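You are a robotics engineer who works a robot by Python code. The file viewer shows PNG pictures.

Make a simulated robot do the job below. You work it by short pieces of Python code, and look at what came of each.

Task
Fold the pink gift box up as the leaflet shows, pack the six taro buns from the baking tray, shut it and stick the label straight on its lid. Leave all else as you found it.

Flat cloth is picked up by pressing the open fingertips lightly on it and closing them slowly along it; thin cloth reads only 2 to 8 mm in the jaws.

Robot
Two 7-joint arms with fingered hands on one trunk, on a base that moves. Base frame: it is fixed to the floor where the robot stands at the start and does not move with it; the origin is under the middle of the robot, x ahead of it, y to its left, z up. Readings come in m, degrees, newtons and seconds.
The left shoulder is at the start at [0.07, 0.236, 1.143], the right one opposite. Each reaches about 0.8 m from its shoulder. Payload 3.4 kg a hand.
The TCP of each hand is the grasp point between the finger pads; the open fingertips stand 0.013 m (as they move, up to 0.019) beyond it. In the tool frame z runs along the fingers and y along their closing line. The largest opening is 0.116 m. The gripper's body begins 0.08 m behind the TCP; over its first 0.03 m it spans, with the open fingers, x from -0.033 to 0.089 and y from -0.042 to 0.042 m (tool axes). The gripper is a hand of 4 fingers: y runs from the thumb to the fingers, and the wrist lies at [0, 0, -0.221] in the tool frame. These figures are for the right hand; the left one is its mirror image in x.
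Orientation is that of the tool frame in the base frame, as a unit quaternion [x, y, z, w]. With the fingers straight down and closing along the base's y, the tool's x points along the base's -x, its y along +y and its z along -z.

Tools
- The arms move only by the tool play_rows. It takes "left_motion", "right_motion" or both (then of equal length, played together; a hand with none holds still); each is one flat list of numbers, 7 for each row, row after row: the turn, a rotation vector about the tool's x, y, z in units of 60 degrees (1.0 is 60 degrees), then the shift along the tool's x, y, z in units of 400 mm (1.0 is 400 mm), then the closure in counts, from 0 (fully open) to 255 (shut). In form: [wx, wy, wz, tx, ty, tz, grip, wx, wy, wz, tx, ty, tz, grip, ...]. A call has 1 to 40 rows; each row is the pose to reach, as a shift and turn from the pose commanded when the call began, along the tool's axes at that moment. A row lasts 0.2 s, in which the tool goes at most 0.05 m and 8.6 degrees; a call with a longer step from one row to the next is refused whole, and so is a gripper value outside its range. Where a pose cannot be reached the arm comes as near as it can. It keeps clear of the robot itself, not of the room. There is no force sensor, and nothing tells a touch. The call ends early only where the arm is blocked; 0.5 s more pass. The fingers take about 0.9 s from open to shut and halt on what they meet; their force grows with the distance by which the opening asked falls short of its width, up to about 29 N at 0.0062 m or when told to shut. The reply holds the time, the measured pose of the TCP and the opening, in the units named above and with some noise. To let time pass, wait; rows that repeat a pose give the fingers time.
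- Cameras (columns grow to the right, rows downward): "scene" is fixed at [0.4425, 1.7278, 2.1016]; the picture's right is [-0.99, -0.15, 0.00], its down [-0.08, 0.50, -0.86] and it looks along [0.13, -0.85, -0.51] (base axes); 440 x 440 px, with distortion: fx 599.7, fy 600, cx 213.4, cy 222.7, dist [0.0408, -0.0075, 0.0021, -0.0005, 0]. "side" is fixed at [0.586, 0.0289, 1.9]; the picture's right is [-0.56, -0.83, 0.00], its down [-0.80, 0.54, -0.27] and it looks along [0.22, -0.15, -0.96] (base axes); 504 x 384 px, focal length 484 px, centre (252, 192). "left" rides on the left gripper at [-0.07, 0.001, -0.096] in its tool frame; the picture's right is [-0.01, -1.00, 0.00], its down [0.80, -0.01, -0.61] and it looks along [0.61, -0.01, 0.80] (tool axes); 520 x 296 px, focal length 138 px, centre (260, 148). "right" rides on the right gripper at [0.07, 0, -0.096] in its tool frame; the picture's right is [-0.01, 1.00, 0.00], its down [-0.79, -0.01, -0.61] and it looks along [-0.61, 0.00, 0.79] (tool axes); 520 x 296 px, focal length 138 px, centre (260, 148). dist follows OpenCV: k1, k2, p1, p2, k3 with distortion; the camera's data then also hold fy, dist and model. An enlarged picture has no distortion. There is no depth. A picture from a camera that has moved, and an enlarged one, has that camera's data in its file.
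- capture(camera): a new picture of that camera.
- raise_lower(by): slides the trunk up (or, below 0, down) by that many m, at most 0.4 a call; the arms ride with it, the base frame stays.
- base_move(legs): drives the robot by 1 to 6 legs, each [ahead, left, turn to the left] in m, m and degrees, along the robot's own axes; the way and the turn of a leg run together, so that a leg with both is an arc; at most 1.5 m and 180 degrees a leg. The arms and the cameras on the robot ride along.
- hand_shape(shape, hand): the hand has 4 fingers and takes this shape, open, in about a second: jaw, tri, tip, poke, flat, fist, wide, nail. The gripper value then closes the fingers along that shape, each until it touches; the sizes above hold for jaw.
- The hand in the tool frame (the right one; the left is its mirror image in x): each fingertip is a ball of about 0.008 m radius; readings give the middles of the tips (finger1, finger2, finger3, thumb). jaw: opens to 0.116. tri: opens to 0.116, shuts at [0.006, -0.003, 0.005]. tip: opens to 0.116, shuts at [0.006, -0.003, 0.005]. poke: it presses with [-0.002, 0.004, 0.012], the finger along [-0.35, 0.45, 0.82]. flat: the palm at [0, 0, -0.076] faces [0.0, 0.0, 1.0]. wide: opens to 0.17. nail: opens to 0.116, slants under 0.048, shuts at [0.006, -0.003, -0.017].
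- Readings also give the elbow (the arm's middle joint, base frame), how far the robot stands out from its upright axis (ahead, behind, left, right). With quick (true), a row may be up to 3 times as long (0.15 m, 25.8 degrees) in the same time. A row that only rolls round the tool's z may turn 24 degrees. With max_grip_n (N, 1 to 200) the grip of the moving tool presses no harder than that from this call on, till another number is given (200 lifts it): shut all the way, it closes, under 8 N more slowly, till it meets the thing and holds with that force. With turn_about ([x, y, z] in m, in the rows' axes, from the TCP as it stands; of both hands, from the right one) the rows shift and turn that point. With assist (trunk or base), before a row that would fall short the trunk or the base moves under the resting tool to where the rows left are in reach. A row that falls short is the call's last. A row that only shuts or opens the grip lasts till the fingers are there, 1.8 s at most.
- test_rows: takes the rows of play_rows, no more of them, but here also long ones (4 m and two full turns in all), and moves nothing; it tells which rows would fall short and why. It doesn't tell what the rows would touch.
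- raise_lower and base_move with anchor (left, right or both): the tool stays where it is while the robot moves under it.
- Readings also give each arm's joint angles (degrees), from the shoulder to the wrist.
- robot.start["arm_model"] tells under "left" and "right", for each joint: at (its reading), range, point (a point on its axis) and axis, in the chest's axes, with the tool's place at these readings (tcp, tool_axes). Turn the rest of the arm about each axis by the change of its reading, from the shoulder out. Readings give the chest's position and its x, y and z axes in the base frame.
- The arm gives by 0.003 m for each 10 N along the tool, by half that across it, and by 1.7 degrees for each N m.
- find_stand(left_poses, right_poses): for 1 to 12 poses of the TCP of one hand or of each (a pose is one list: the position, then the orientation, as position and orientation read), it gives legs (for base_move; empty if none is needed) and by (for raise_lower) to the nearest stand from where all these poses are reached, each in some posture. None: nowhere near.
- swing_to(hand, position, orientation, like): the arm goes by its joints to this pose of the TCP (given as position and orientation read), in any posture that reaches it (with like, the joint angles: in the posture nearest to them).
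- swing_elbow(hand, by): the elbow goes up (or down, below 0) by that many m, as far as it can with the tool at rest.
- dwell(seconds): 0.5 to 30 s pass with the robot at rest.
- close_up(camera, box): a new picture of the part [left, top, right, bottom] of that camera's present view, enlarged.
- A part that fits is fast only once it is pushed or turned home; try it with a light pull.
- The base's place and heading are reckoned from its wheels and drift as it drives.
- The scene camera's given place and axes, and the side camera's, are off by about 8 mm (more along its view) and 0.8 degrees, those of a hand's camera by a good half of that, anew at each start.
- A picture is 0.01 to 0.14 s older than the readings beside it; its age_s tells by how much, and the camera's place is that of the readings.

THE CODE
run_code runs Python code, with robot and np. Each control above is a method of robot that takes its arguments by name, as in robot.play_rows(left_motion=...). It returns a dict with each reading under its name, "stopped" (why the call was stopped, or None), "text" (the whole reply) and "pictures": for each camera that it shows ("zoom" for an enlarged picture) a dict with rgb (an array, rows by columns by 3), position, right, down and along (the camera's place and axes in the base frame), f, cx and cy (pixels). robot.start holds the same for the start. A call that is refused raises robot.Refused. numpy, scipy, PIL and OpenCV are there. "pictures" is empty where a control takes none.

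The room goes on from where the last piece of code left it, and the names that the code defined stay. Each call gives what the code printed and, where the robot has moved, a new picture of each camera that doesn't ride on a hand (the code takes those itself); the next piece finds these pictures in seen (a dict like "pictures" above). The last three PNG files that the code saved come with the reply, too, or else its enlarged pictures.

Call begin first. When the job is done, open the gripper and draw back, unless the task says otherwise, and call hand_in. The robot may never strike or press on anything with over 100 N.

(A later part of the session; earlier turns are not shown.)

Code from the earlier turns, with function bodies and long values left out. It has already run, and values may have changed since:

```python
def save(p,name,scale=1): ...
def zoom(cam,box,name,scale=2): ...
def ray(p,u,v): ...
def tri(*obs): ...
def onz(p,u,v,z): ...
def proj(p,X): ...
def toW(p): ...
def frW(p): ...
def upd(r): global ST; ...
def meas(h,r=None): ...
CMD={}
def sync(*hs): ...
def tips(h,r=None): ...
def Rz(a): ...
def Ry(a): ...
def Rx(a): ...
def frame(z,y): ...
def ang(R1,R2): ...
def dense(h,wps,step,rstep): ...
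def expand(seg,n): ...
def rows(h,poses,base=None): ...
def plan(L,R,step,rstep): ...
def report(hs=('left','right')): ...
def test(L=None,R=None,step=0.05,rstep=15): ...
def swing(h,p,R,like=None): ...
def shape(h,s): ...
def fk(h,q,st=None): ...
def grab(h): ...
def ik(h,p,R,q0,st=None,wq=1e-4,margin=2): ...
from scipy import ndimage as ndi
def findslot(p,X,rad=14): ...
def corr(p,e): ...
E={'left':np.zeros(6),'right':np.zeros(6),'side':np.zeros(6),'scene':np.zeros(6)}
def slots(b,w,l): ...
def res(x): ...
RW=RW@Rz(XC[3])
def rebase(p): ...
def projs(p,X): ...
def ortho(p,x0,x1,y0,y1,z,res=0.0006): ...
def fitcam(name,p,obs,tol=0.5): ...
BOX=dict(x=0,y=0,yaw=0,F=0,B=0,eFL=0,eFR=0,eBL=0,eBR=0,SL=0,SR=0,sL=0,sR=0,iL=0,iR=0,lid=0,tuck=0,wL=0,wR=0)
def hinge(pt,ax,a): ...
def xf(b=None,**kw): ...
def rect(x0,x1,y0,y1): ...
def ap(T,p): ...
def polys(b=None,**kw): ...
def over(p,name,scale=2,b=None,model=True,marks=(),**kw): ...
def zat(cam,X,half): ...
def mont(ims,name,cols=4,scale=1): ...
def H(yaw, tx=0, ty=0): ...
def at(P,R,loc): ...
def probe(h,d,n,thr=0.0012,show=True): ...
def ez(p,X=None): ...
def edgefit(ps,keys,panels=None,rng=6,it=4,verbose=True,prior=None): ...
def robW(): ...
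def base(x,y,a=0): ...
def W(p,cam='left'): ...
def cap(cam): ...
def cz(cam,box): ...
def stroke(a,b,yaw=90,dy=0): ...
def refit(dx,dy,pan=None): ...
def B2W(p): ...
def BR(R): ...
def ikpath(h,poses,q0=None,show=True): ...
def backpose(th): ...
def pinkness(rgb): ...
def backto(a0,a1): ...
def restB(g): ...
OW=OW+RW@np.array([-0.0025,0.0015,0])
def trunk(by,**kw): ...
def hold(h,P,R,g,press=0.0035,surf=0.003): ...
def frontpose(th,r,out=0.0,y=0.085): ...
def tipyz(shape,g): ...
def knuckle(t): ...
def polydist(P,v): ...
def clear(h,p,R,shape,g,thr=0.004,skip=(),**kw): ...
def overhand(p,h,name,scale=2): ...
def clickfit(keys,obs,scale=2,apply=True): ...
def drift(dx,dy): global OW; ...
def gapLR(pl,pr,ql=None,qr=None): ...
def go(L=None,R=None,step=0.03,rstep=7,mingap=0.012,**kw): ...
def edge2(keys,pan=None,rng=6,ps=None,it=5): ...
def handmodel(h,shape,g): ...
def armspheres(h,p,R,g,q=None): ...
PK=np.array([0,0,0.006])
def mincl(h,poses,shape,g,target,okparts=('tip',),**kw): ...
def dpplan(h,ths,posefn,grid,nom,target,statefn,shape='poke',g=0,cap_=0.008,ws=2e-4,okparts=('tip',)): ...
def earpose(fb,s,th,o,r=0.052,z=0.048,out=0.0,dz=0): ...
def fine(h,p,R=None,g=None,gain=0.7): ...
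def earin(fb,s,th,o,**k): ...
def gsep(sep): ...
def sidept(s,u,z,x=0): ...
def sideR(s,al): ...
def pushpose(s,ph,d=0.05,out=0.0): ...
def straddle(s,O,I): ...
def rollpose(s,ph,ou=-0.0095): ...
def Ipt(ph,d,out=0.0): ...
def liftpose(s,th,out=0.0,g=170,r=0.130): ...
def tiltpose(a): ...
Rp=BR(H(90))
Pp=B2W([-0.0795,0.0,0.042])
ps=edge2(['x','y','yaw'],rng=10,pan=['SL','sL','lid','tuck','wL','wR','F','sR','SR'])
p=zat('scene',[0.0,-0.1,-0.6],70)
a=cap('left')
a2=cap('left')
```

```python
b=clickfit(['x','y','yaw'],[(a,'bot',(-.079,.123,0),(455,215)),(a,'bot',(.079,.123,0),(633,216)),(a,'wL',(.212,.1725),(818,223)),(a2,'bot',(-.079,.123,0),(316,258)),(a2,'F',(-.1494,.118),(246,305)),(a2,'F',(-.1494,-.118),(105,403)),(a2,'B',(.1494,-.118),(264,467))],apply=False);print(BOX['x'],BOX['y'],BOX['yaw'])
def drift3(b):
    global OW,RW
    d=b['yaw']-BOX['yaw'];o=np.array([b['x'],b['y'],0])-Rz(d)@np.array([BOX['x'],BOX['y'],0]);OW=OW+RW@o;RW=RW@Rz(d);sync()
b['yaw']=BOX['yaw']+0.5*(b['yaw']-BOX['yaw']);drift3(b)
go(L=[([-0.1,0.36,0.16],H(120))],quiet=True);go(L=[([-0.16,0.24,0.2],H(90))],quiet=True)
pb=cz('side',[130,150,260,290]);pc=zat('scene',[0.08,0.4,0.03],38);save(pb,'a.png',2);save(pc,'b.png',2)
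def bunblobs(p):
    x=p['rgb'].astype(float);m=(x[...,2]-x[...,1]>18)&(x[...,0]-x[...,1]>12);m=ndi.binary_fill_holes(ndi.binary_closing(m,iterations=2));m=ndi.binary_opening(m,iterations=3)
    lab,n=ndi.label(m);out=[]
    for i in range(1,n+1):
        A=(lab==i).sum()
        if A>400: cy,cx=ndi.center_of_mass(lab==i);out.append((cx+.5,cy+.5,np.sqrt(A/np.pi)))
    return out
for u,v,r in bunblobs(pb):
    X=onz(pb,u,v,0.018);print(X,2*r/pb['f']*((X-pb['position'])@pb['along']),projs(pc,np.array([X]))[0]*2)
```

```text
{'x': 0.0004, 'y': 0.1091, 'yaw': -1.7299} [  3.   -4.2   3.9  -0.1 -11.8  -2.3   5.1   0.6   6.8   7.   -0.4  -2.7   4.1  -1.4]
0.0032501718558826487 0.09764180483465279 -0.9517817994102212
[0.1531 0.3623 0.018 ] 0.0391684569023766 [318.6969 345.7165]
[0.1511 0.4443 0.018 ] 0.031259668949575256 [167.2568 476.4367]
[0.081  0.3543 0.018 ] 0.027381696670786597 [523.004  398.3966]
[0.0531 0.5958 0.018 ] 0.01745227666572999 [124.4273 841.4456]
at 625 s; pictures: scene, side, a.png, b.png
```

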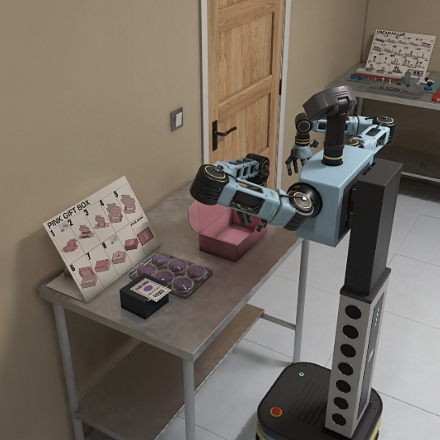

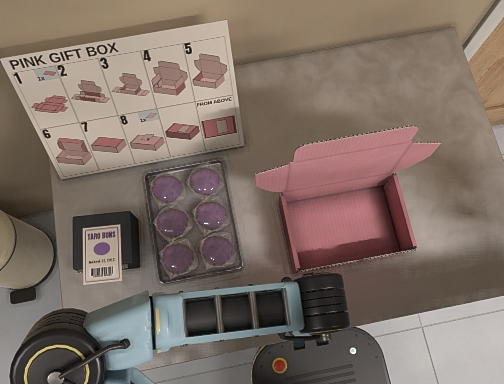

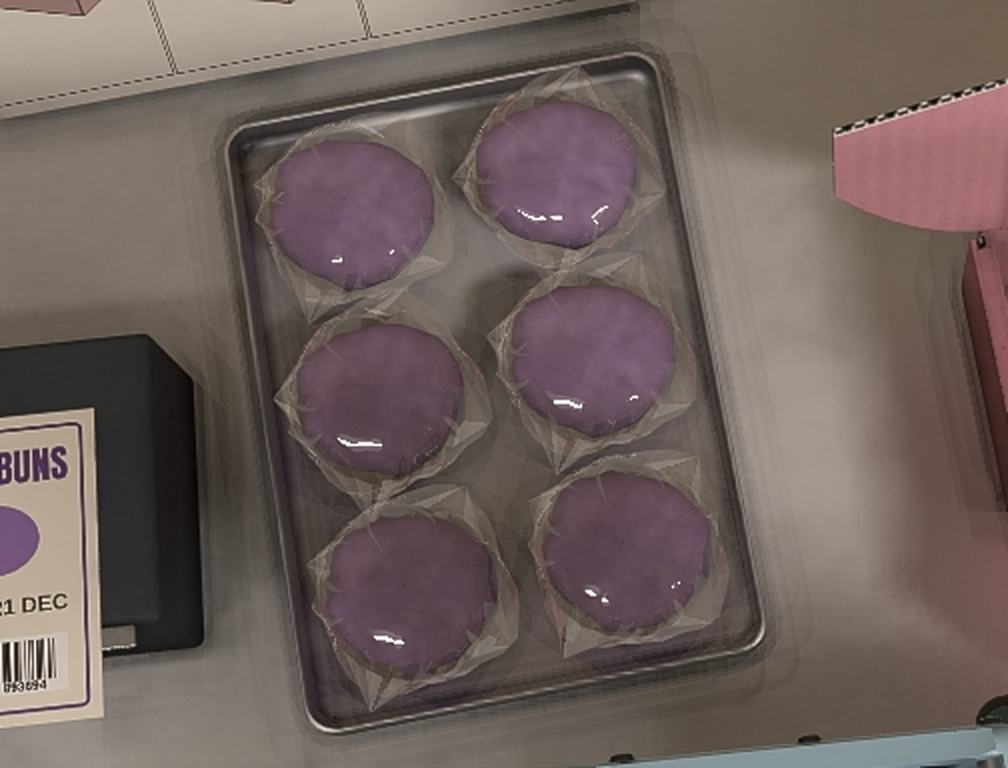

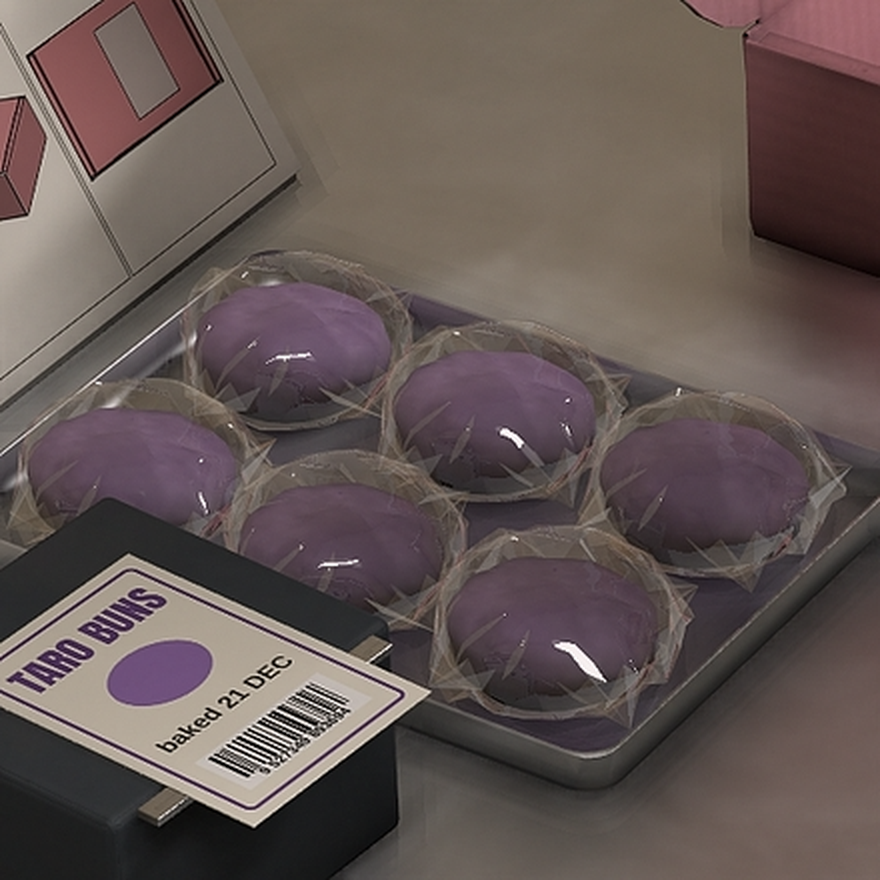

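```python
BS=[(556,174),(352,213),(592,360),(379,399),(627,550),(412,594)];BC=[(295,347),(135,472),(495,417),(343,548),(705,485),(555,628)]
BUN=[]
for s_,c_ in zip(BS,BC):
    X,e=tri((pb,s_[0]/2,s_[1]/2),(pc,c_[0]/2,c_[1]/2));BUN.append(X);print(X,e,81/pb['f']*((X-pb['position'])@pb['along']),'h',65/pc['f']*((X-pc['position'])@pc['along']))
pl=cz('side',[60,200,160,290]);save(pl,'a.png',2);pl2=zat('scene',[0.03,0.58,0.05],38);save(pl2,'b.png',2)
for u in [(330,731),(762,630),(650,52),(228,130)]: print('tray',onz(pb,u[0]/2,u[1]/2,0.02))
print('leaflet',onz(pb,636/2,5/2,0.0), tri((robot.start['pictures']['side'] and corr(W(robot.start['pictures']['side'],'side'),E['side']),227,20),(corr(W(robot.start['pictures']['scene'],'scene'),E['scene']),124.5,176)))
```

```text
[0.1575 0.369  0.0198] [0.0, 0.0] 0.06449119239691446 h 0.04077750024151265
[0.1573 0.4512 0.0213] [0.0006, 0.0006] 0.06416429918441907 h 0.03963211204412367
[0.0809 0.3682 0.0189] [0.001, 0.001] 0.06324535092608582 h 0.04014174330526048
[0.0801 0.4514 0.0211] [0.0, 0.0] 0.06286462688296829 h 0.03897035606788267
[0.0043 0.3675 0.0201] [0.0008, 0.0008] 0.061881563452530465 h 0.03948625476173717
[0.0034 0.4507 0.0192] [0.0006, 0.0006] 0.061677812658513034 h 0.03834343811613644
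tray [-0.0422  0.4882  0.02  ]
tray [-0.0363  0.3222  0.02  ]
tray [0.2011 0.3233 0.02  ]
tray [0.2012 0.4949 0.02  ]
leaflet [0.2301 0.3254 0.    ] (array([0.3772, 0.2654, 0.2614]), [0.0001, 0.0001])
at 625 s; pictures: a.png, b.png
```

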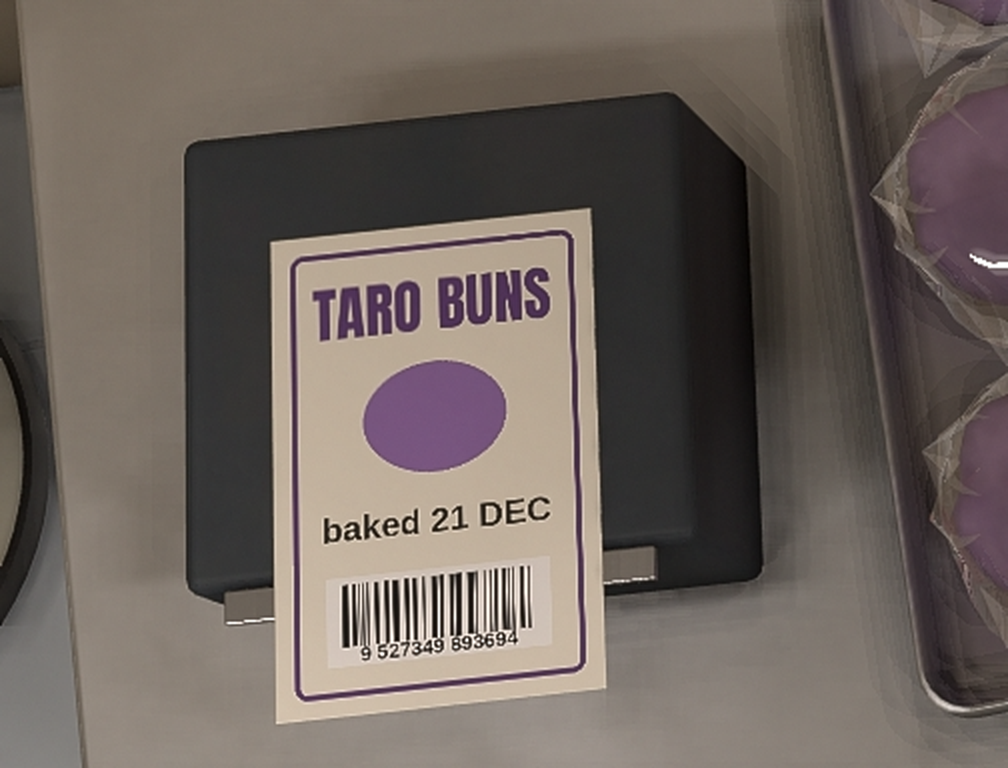

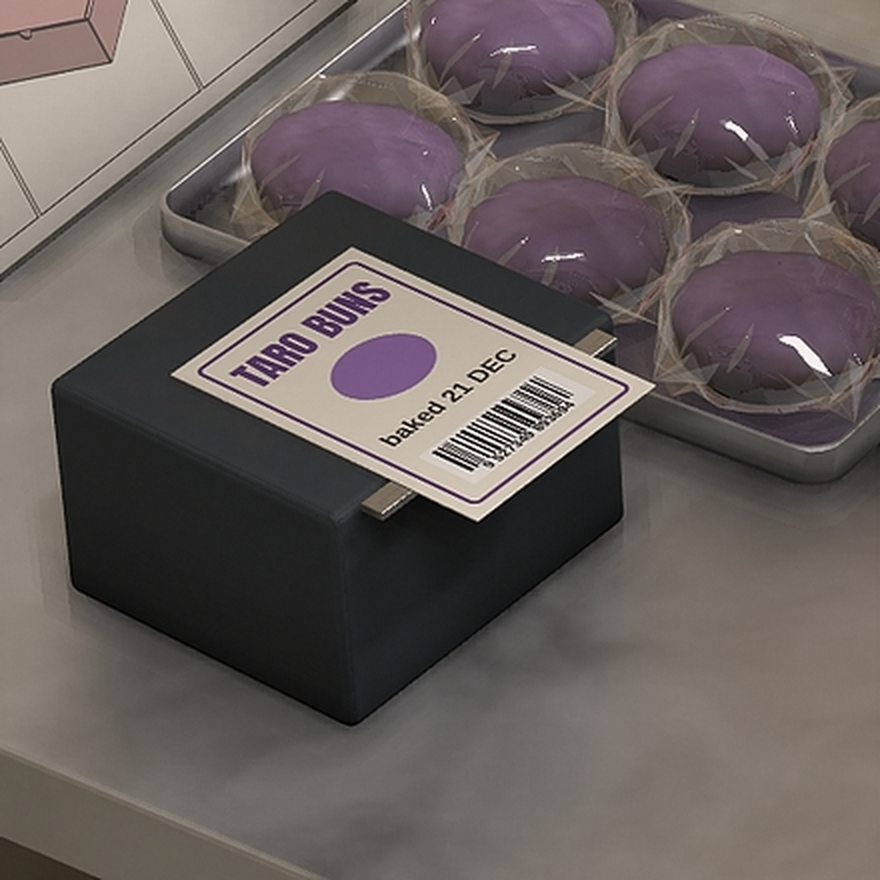

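```python
print('rim',tri((pb,325/2,727/2),(pc,597/2,757/2)))
LAB=[tri((pl,a_[0]/2,a_[1]/2),(pl2,b_[0]/2,b_[1]/2)) for a_,b_ in [((271,241),(171,374)),((590,208),(353,247)),((606,688),(656,384)),((277,724),(477,521))]];print(LAB)
BT=np.array([0,0,0.0045])
def placepose(x,y,z=0.023,tx=None):
    tx=(13 if x>0 else 0) if tx is None else tx;R=BR(H(180,tx));return at(B2W([x,y,z]),R,BT),R
for x,y in [(0.038,0.05),(0.038,-0.05),(-0.029,0.05),(-0.029,-0.05)]:
    print(x,y,clear('left',*placepose(x,y),'jaw',122,thr=0.008));ikpath('left',[placepose(x,y),placepose(x,y,0.12)],[90,30,-110,100,-90,70,150])
def overbun(i,yaw=90):
    X=BUN[i];go(L=[([X[0],X[1],0.10],H(yaw),112)],quiet=True);fine('left',[X[0],X[1],0.06],H(yaw))
go(L=[([-0.06,0.36,0.16],H(90))],quiet=True);overbun(2)
over(cap('left'),'a.png',marks=BUN)
```

```text
rim (array([-0.0388,  0.4913,  0.0144]), [0.001, 0.001])
[(array([0.0893, 0.6222, 0.0775]), [0.0001, 0.0001]), (array([0.0827, 0.5476, 0.0772]), [0.0, 0.0]), (array([-0.0293,  0.5571,  0.077 ]), [0.0001, 0.0001]), (array([-0.0228,  0.6319,  0.0766]), [0.0002, 0.0002])]
0.038 0.05 {'bot:tip+': 7.7, 'bot:tip-': 7.7, 'eBL:mid-': 3.5, 'SL:mid-': 6.5, 'sL:mid-': -0.5, 'sL:prox-': 4.6, 'iL:mid-': -0.5, 'iL:prox-': 4.6}
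[  79.   17. -101.   93. -115.   75.  170.] 0.0 0.0 elb [-0.1   0.43  0.32]
[  88.   19.  -93.   99. -106.   84.  169.] 0.0 0.0 elb [-0.1   0.44  0.36]
0.038 -0.05 {'bot:tip+': 7.7, 'bot:tip-': 7.7, 'eBR:mid+': 3.5, 'SR:mid+': 6.5, 'sR:mid+': -0.5, 'sR:prox+': 4.6, 'iR:mid+': -0.5, 'iR:prox+': 4.6}
[  76.   -3.  -98.   74. -114.   77.  170.] 0.0 0.0 elb [-0.1   0.33  0.3 ]
[  85.   -1.  -91.   80. -107.   86.  170.] 0.0 0.0 elb [-0.09  0.34  0.35]
-0.029 0.05 {'eFL:mid-': 3.1, 'SL:mid-': 6.5, 'sL:mid-': -0.2, 'sL:prox-': 5.3, 'iL:mid-': -0.5, 'iL:prox-': 5.3}
[  80.   18. -101.   98. -101.   77.  170.] 0.0 0.0 elb [-0.1   0.43  0.32]
[  79.   20.  -83.  103. -100.   95.  170.] 0.0 0.0 elb [-0.1   0.44  0.32]
-0.029 -0.05 {'eFR:mid+': 3.1, 'SR:mid+': 6.5, 'sR:mid+': -0.2, 'sR:prox+': 5.3, 'iR:mid+': -0.5, 'iR:prox+': 5.3}
[  73.   -2.  -94.   79. -106.   83.  170.] 0.0 0.0 elb [-0.1   0.34  0.29]
[  72.   -2.  -77.   84. -110.  101.  170.] 0.0 0.0 elb [-0.1   0.34  0.29]
at 630 s; pictures: scene, side, a.png
```

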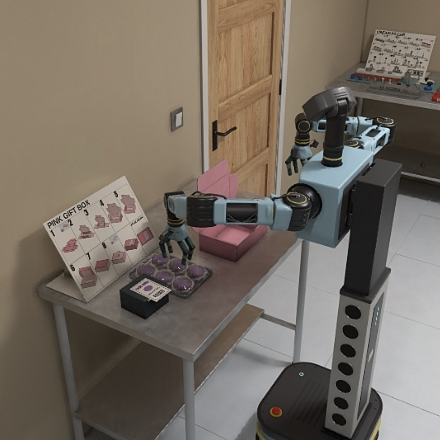

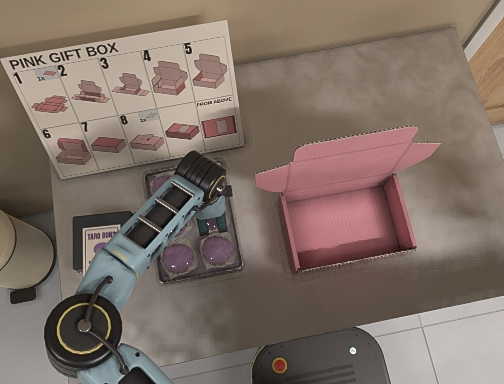

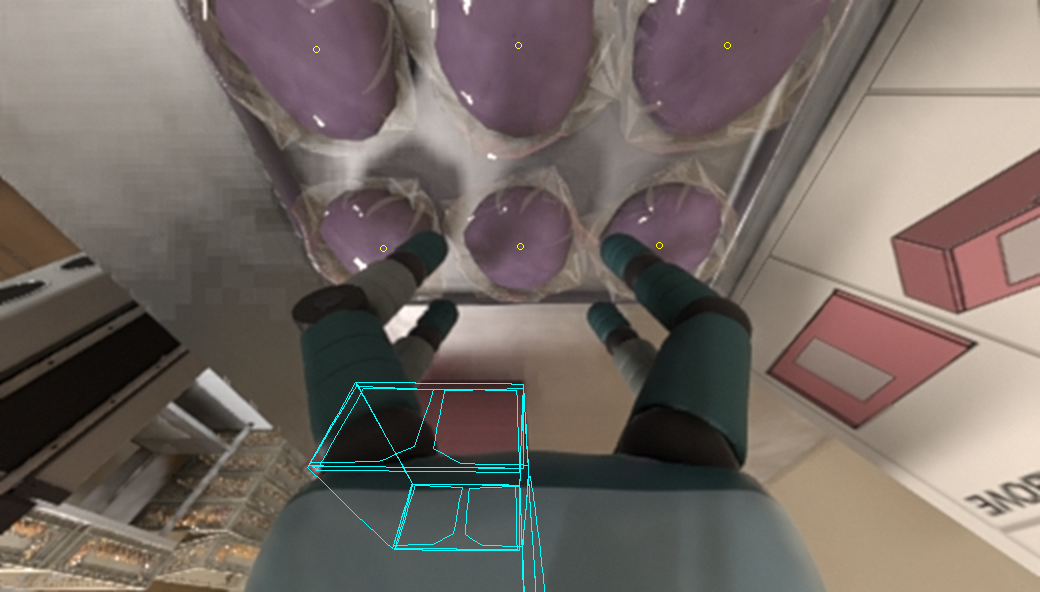

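```python
import inspect
report()
print(BOX)
print(BUN)
p=cap('side'); save(p,'a.png',2)
p=cap('scene'); save(p,'b.png',2)
p=cap('left'); save(p,'c.png',2)
```

```text
left p [0.0804 0.3688 0.0586] err mm [-0.6  0.6 -1.4] rot 0.2 gap 0.065 q [99.0, 42.9, -117.9, 89.9, -83.1, 68.3, 43.2] elb [-0.15  0.54  0.39]
right p [-0.101  -0.2506  0.1752] err mm [-0.  -0.2 -0.1] rot 0.0 gap 0.0563 q [81.9, 102.4, -76.9, 130.4, 94.7, -92.6, -131.3] elb [-0.38 -0.37  0.38]
{'x': np.float64(0.0032501718558826487), 'y': np.float64(0.09764180483465279), 'yaw': np.float64(-0.9517817994102212), 'F': np.float64(88.05089393507438), 'B': np.float64(87.11804959136597), 'eFL': 90, 'eFR': 90, 'eBL': 90, 'eBR': 90, 'SL': 90, 'SR': 90, 'sL': 90, 'sR': 90, 'iL': 90, 'iR': 90, 'lid': np.float64(-0.09130801926842005), 'tuck': 0, 'wL': 0, 'wR': 0}
[array([0.1575, 0.369 , 0.0198]), array([0.1573, 0.4512, 0.0213]), array([0.0809, 0.3682, 0.0189]), array([0.0801, 0.4514, 0.0211]), array([0.0043, 0.3675, 0.0201]), array([0.0034, 0.4507, 0.0192])]
at 630 s; pictures: a.png, b.png, c.png
```

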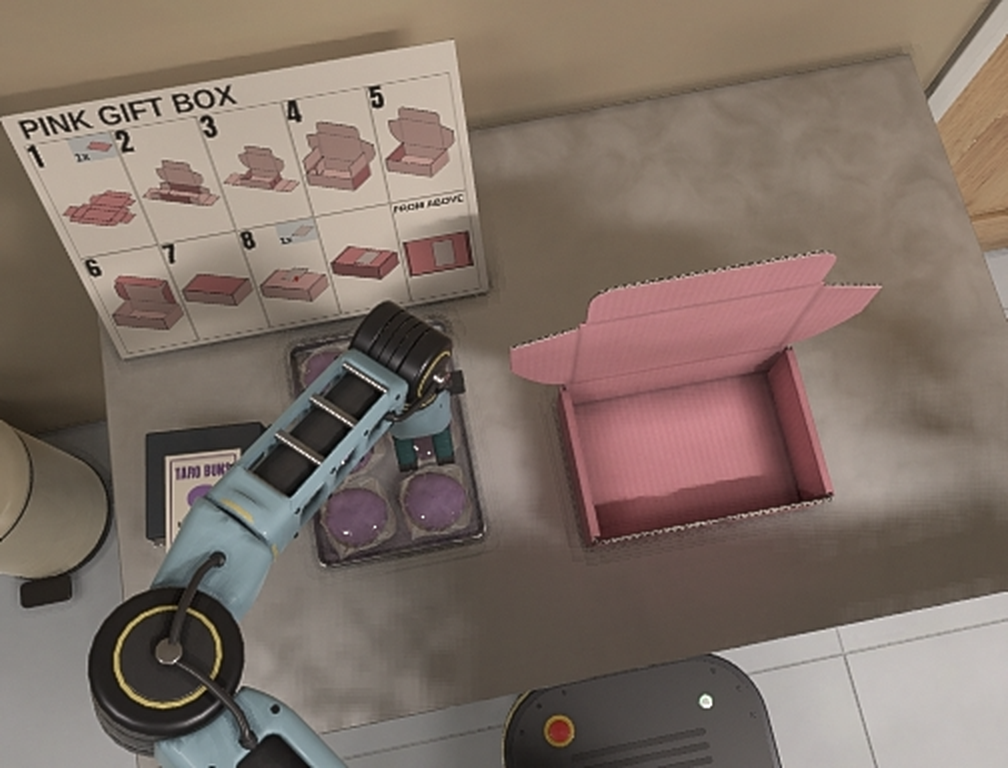

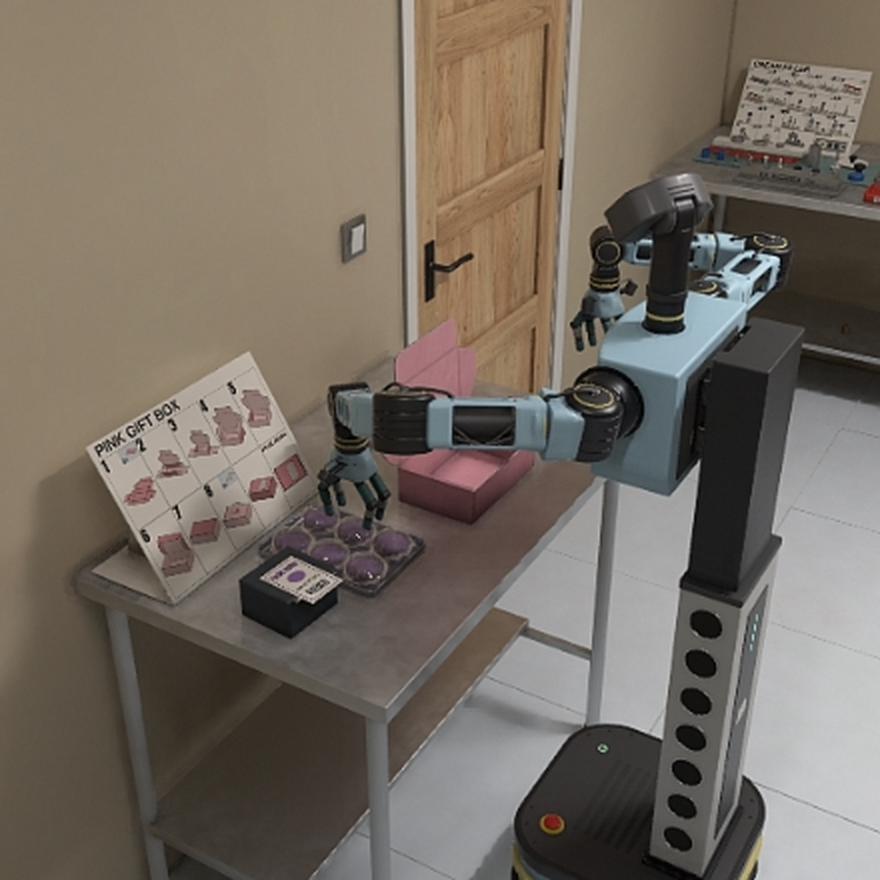

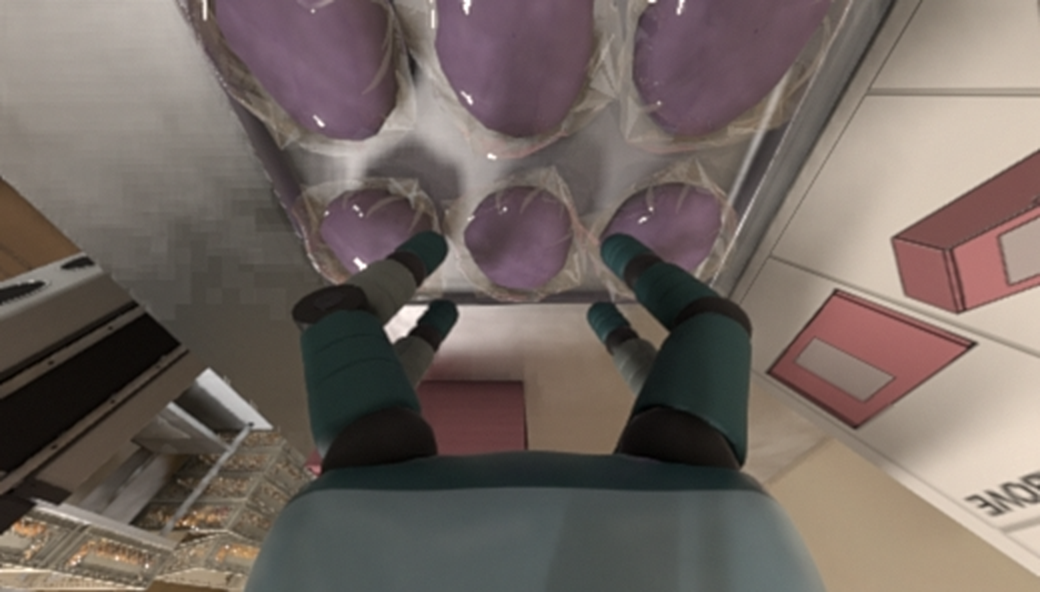

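```python
z=cz('left',[370,130,520,220]); save(z,'a.png',2); ZL=z
z2=cz('side',[155,90,245,154]); save(z2,'b.png',2); ZS=z2
print(z['rgb'].shape,z2['rgb'].shape)
print(BT, PK)
```

```text
(296, 520, 3) (384, 504, 3)
[0.     0.     0.0045] [0.    0.    0.006]
at 630 s; pictures: a.png, b.png
```

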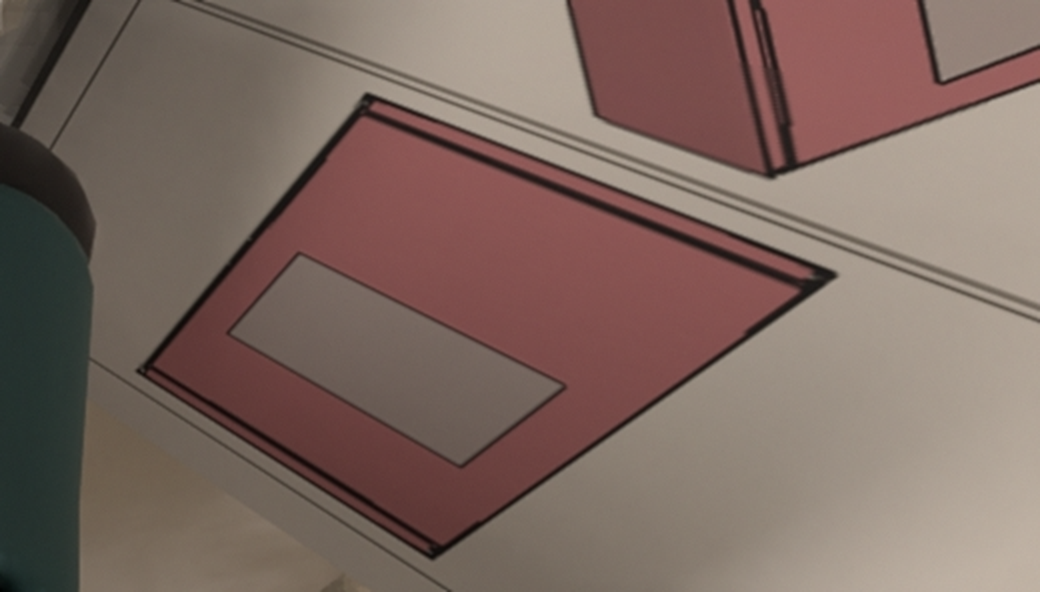

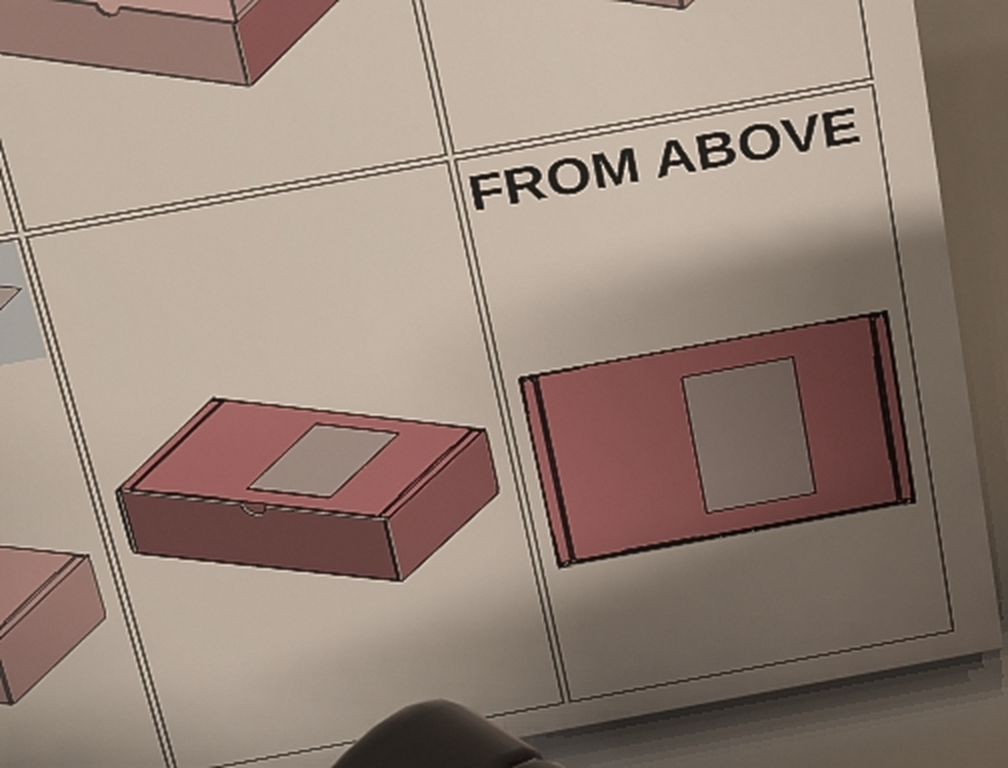

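```python
import cv2
dst=np.float32([[0.078,0.1235],[0.078,-0.1235],[-0.078,-0.1235],[-0.078,0.1235]])
for src,lab in (([[519,378],[887,311],[915,502],[558,568]],[[682,377],[793,357],[816,492],[707,513]]),([[837,275],[433,558],[135,371],[365,93]],[[567,386],[461,467],[227,333],[299,252]])):
    Hm=cv2.getPerspectiveTransform(np.float32(src),dst);q=cv2.perspectiveTransform(np.float32([lab]),Hm)[0];print(q.round(4),q.mean(0).round(4))
X=BUN[2]
go(L=[([X[0],X[1]+0.002,0.042],H(90),112)],step=0.01)
p=cap('left'); over(p,'a.png',marks=BUN,model=False)
print(tips('left'))
z=zat('side',X,40); save(z,'b.png',2)
z=zat('scene',X,40); save(z,'c.png',2)
```

```text
[[ 0.0558  0.0178]
 [ 0.0556 -0.0571]
 [-0.0549 -0.0578]
 [-0.0557  0.0174]] [ 0.0002 -0.0199]
[[ 0.0556  0.0179]
 [ 0.0555 -0.0578]
 [-0.0552 -0.0572]
 [-0.0552  0.0185]] [ 0.0002 -0.0196]
left p [0.0813 0.3727 0.0406] err mm [ 0.3  2.5 -1.4] rot 0.2 gap 0.065 q [96.8, 42.5, -118.4, 88.8, -84.2, 66.3, 42.8] elb [-0.15  0.54  0.38]
[[0.0398 0.3916 0.0357]
 [0.0404 0.3533 0.0356]
 [0.1223 0.3537 0.037 ]
 [0.1216 0.391  0.0357]]
at 631 s; pictures: scene, side, a.png, b.png, c.png
```

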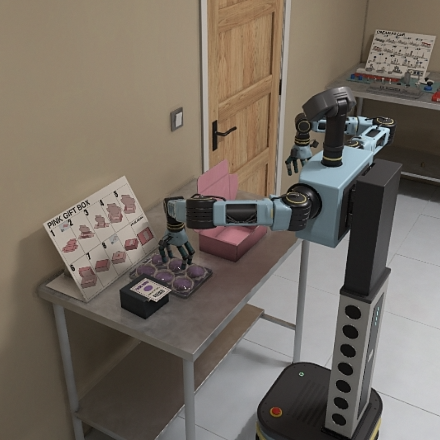

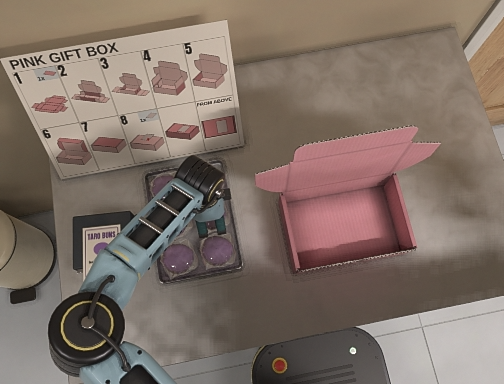

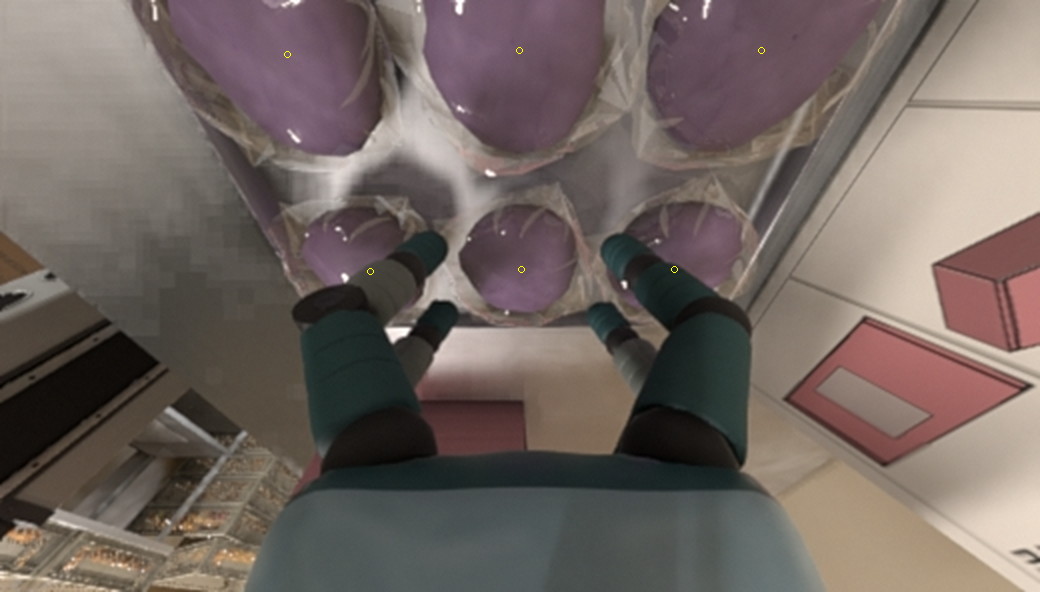

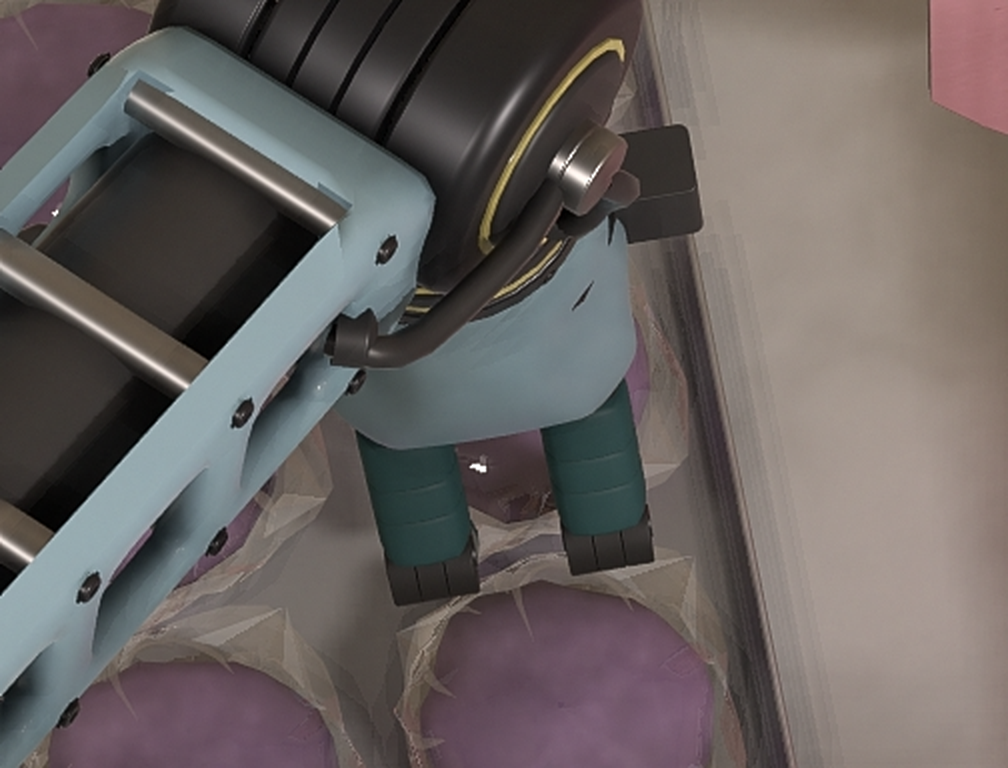

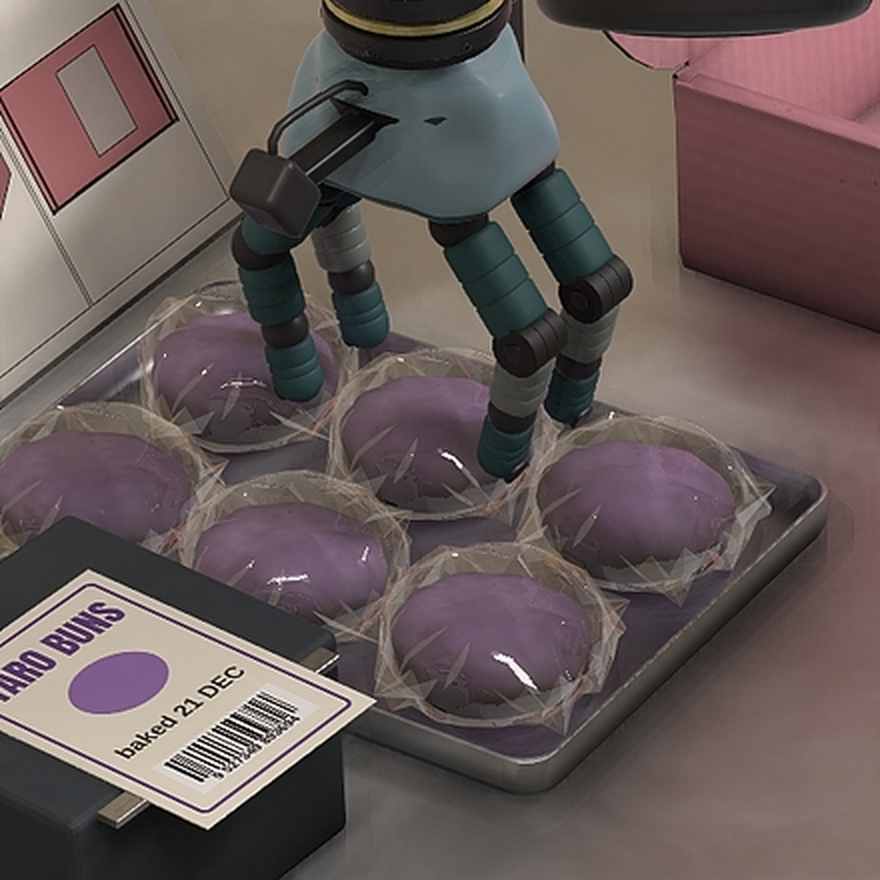

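```python
LABT=np.array([0.0,-0.0198])
X=BUN[2]
go(L=[([X[0],X[1]-0.0005,0.0255],H(90),112)],step=0.006)
print(tips('left'))
z=zat('scene',X,40); save(z,'a.png',2)
go(L=[(None,None,255)],max_grip_n=6)
print(tips('left'))
z=zat('scene',X,40); save(z,'b.png',2)
p=cap('left'); over(p,'c.png',marks=BUN,model=False)
```

```text
left p [0.082  0.3699 0.0263] err mm [1.1 2.1 0.8] rot 0.4 gap 0.0646 q [94.9, 41.3, -118.7, 87.3, -85.0, 64.6, 43.3] elb [-0.14  0.53  0.38]
[[0.0399 0.3882 0.0219]
 [0.0412 0.3503 0.0211]
 [0.1231 0.351  0.0228]
 [0.1221 0.3876 0.0218]]
left p [0.0817 0.3695 0.0253] err mm [ 0.8  1.8 -0.2] rot 0.4 gap 0.0514 q [94.8, 41.2, -118.7, 87.2, -85.0, 64.6, 43.1] elb [-0.14  0.54  0.38]
[[0.044  0.3883 0.0202]
 [0.0469 0.3506 0.021 ]
 [0.1159 0.3504 0.0211]
 [0.1141 0.387  0.0202]]
at 635 s; pictures: scene, side, a.png, b.png, c.png
```

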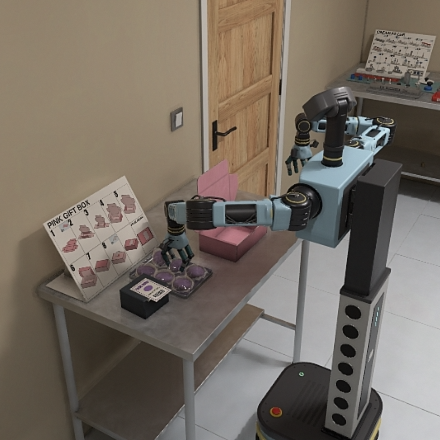

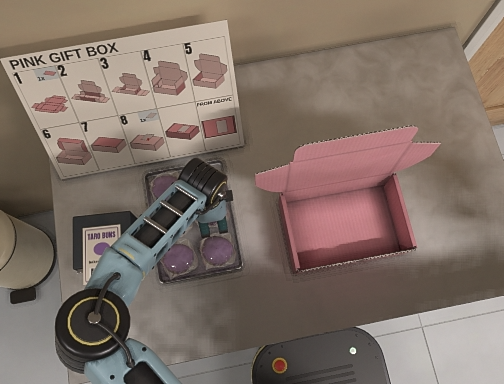

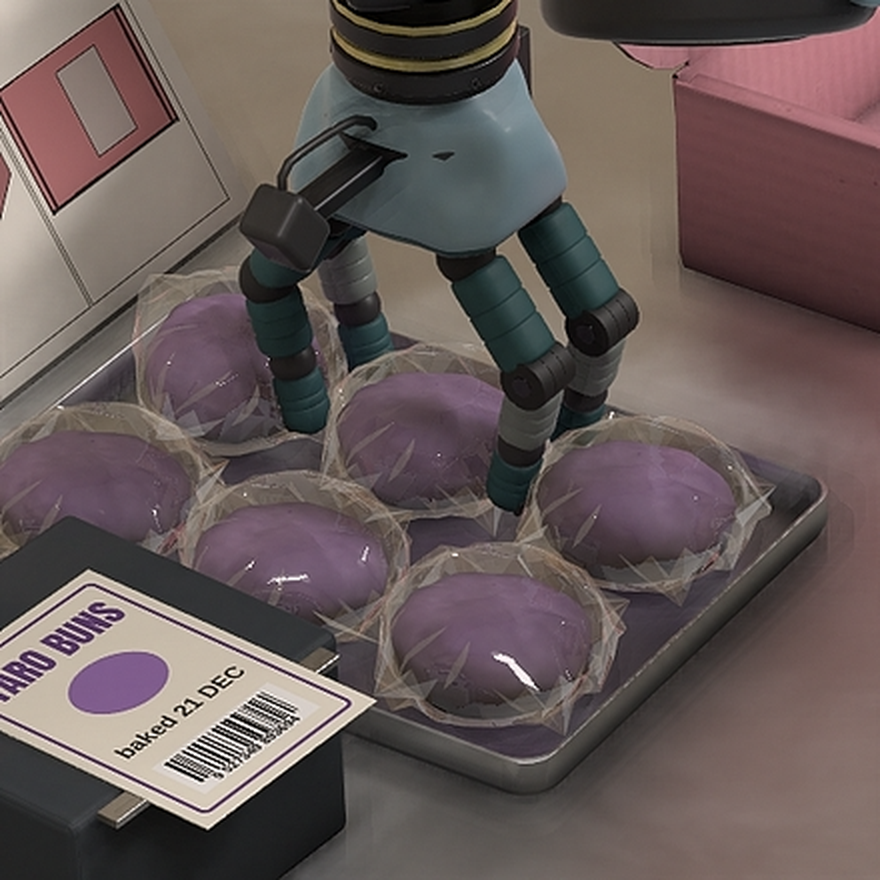

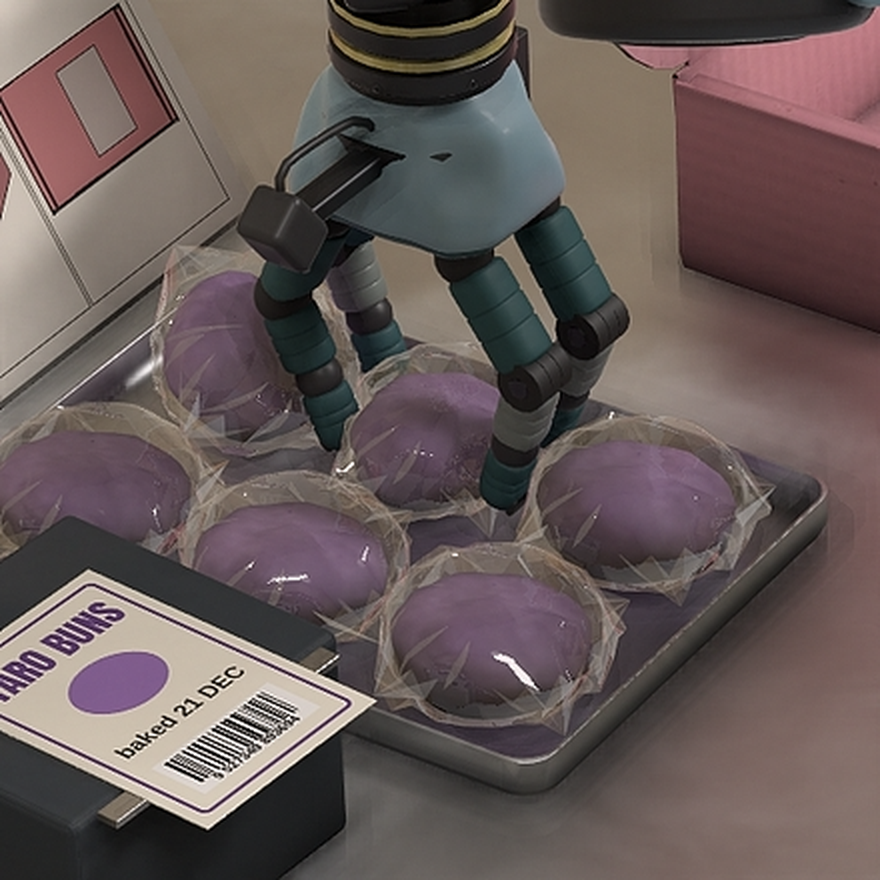

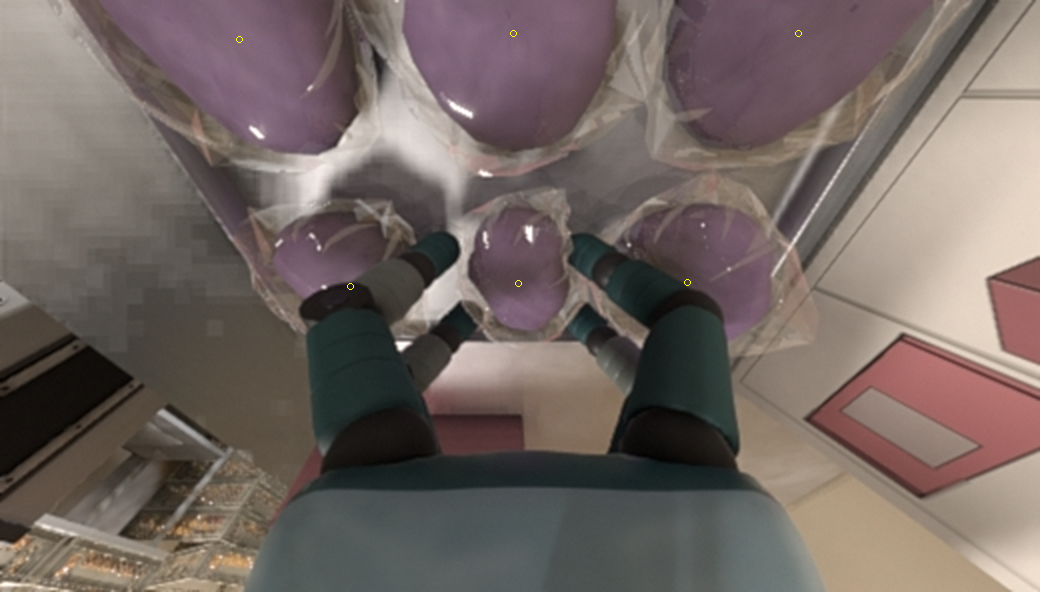

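```python
go(L=[(None,None,255)],max_grip_n=2.5)
upd(robot.dwell(seconds=0.5));print(tips('left'))
z=zat('scene',X,40); save(z,'a.png',2)
go(L=[([X[0],X[1]-0.0005,0.06],H(90),255)],step=0.005)
print(tips('left'))
z=zat('scene',X,40); save(z,'b.png',2)
p=cap('left'); over(p,'c.png',marks=BUN,model=False)
```

```text
left p [0.0819 0.3694 0.0254] err mm [ 0.9  1.7 -0.1] rot 0.4 gap 0.0349 q [94.8, 41.2, -118.7, 87.2, -84.9, 64.6, 43.1] elb [-0.14  0.54  0.38]
[[0.0475 0.3884 0.0204]
 [0.0555 0.3508 0.0206]
 [0.1074 0.3499 0.0202]
 [0.1037 0.3884 0.0206]]
left p [0.0811 0.3697 0.0599] err mm [ 0.2  2.  -0.1] rot 0.3 gap 0.0334 q [98.4, 43.1, -117.1, 89.9, -83.6, 68.6, 43.2] elb [-0.15  0.54  0.39]
[[0.0467 0.3888 0.0547]
 [0.0541 0.3503 0.0554]
 [0.1066 0.3503 0.0545]
 [0.1029 0.3888 0.0548]]
at 640 s; pictures: scene, side, a.png, b.png, c.png
```

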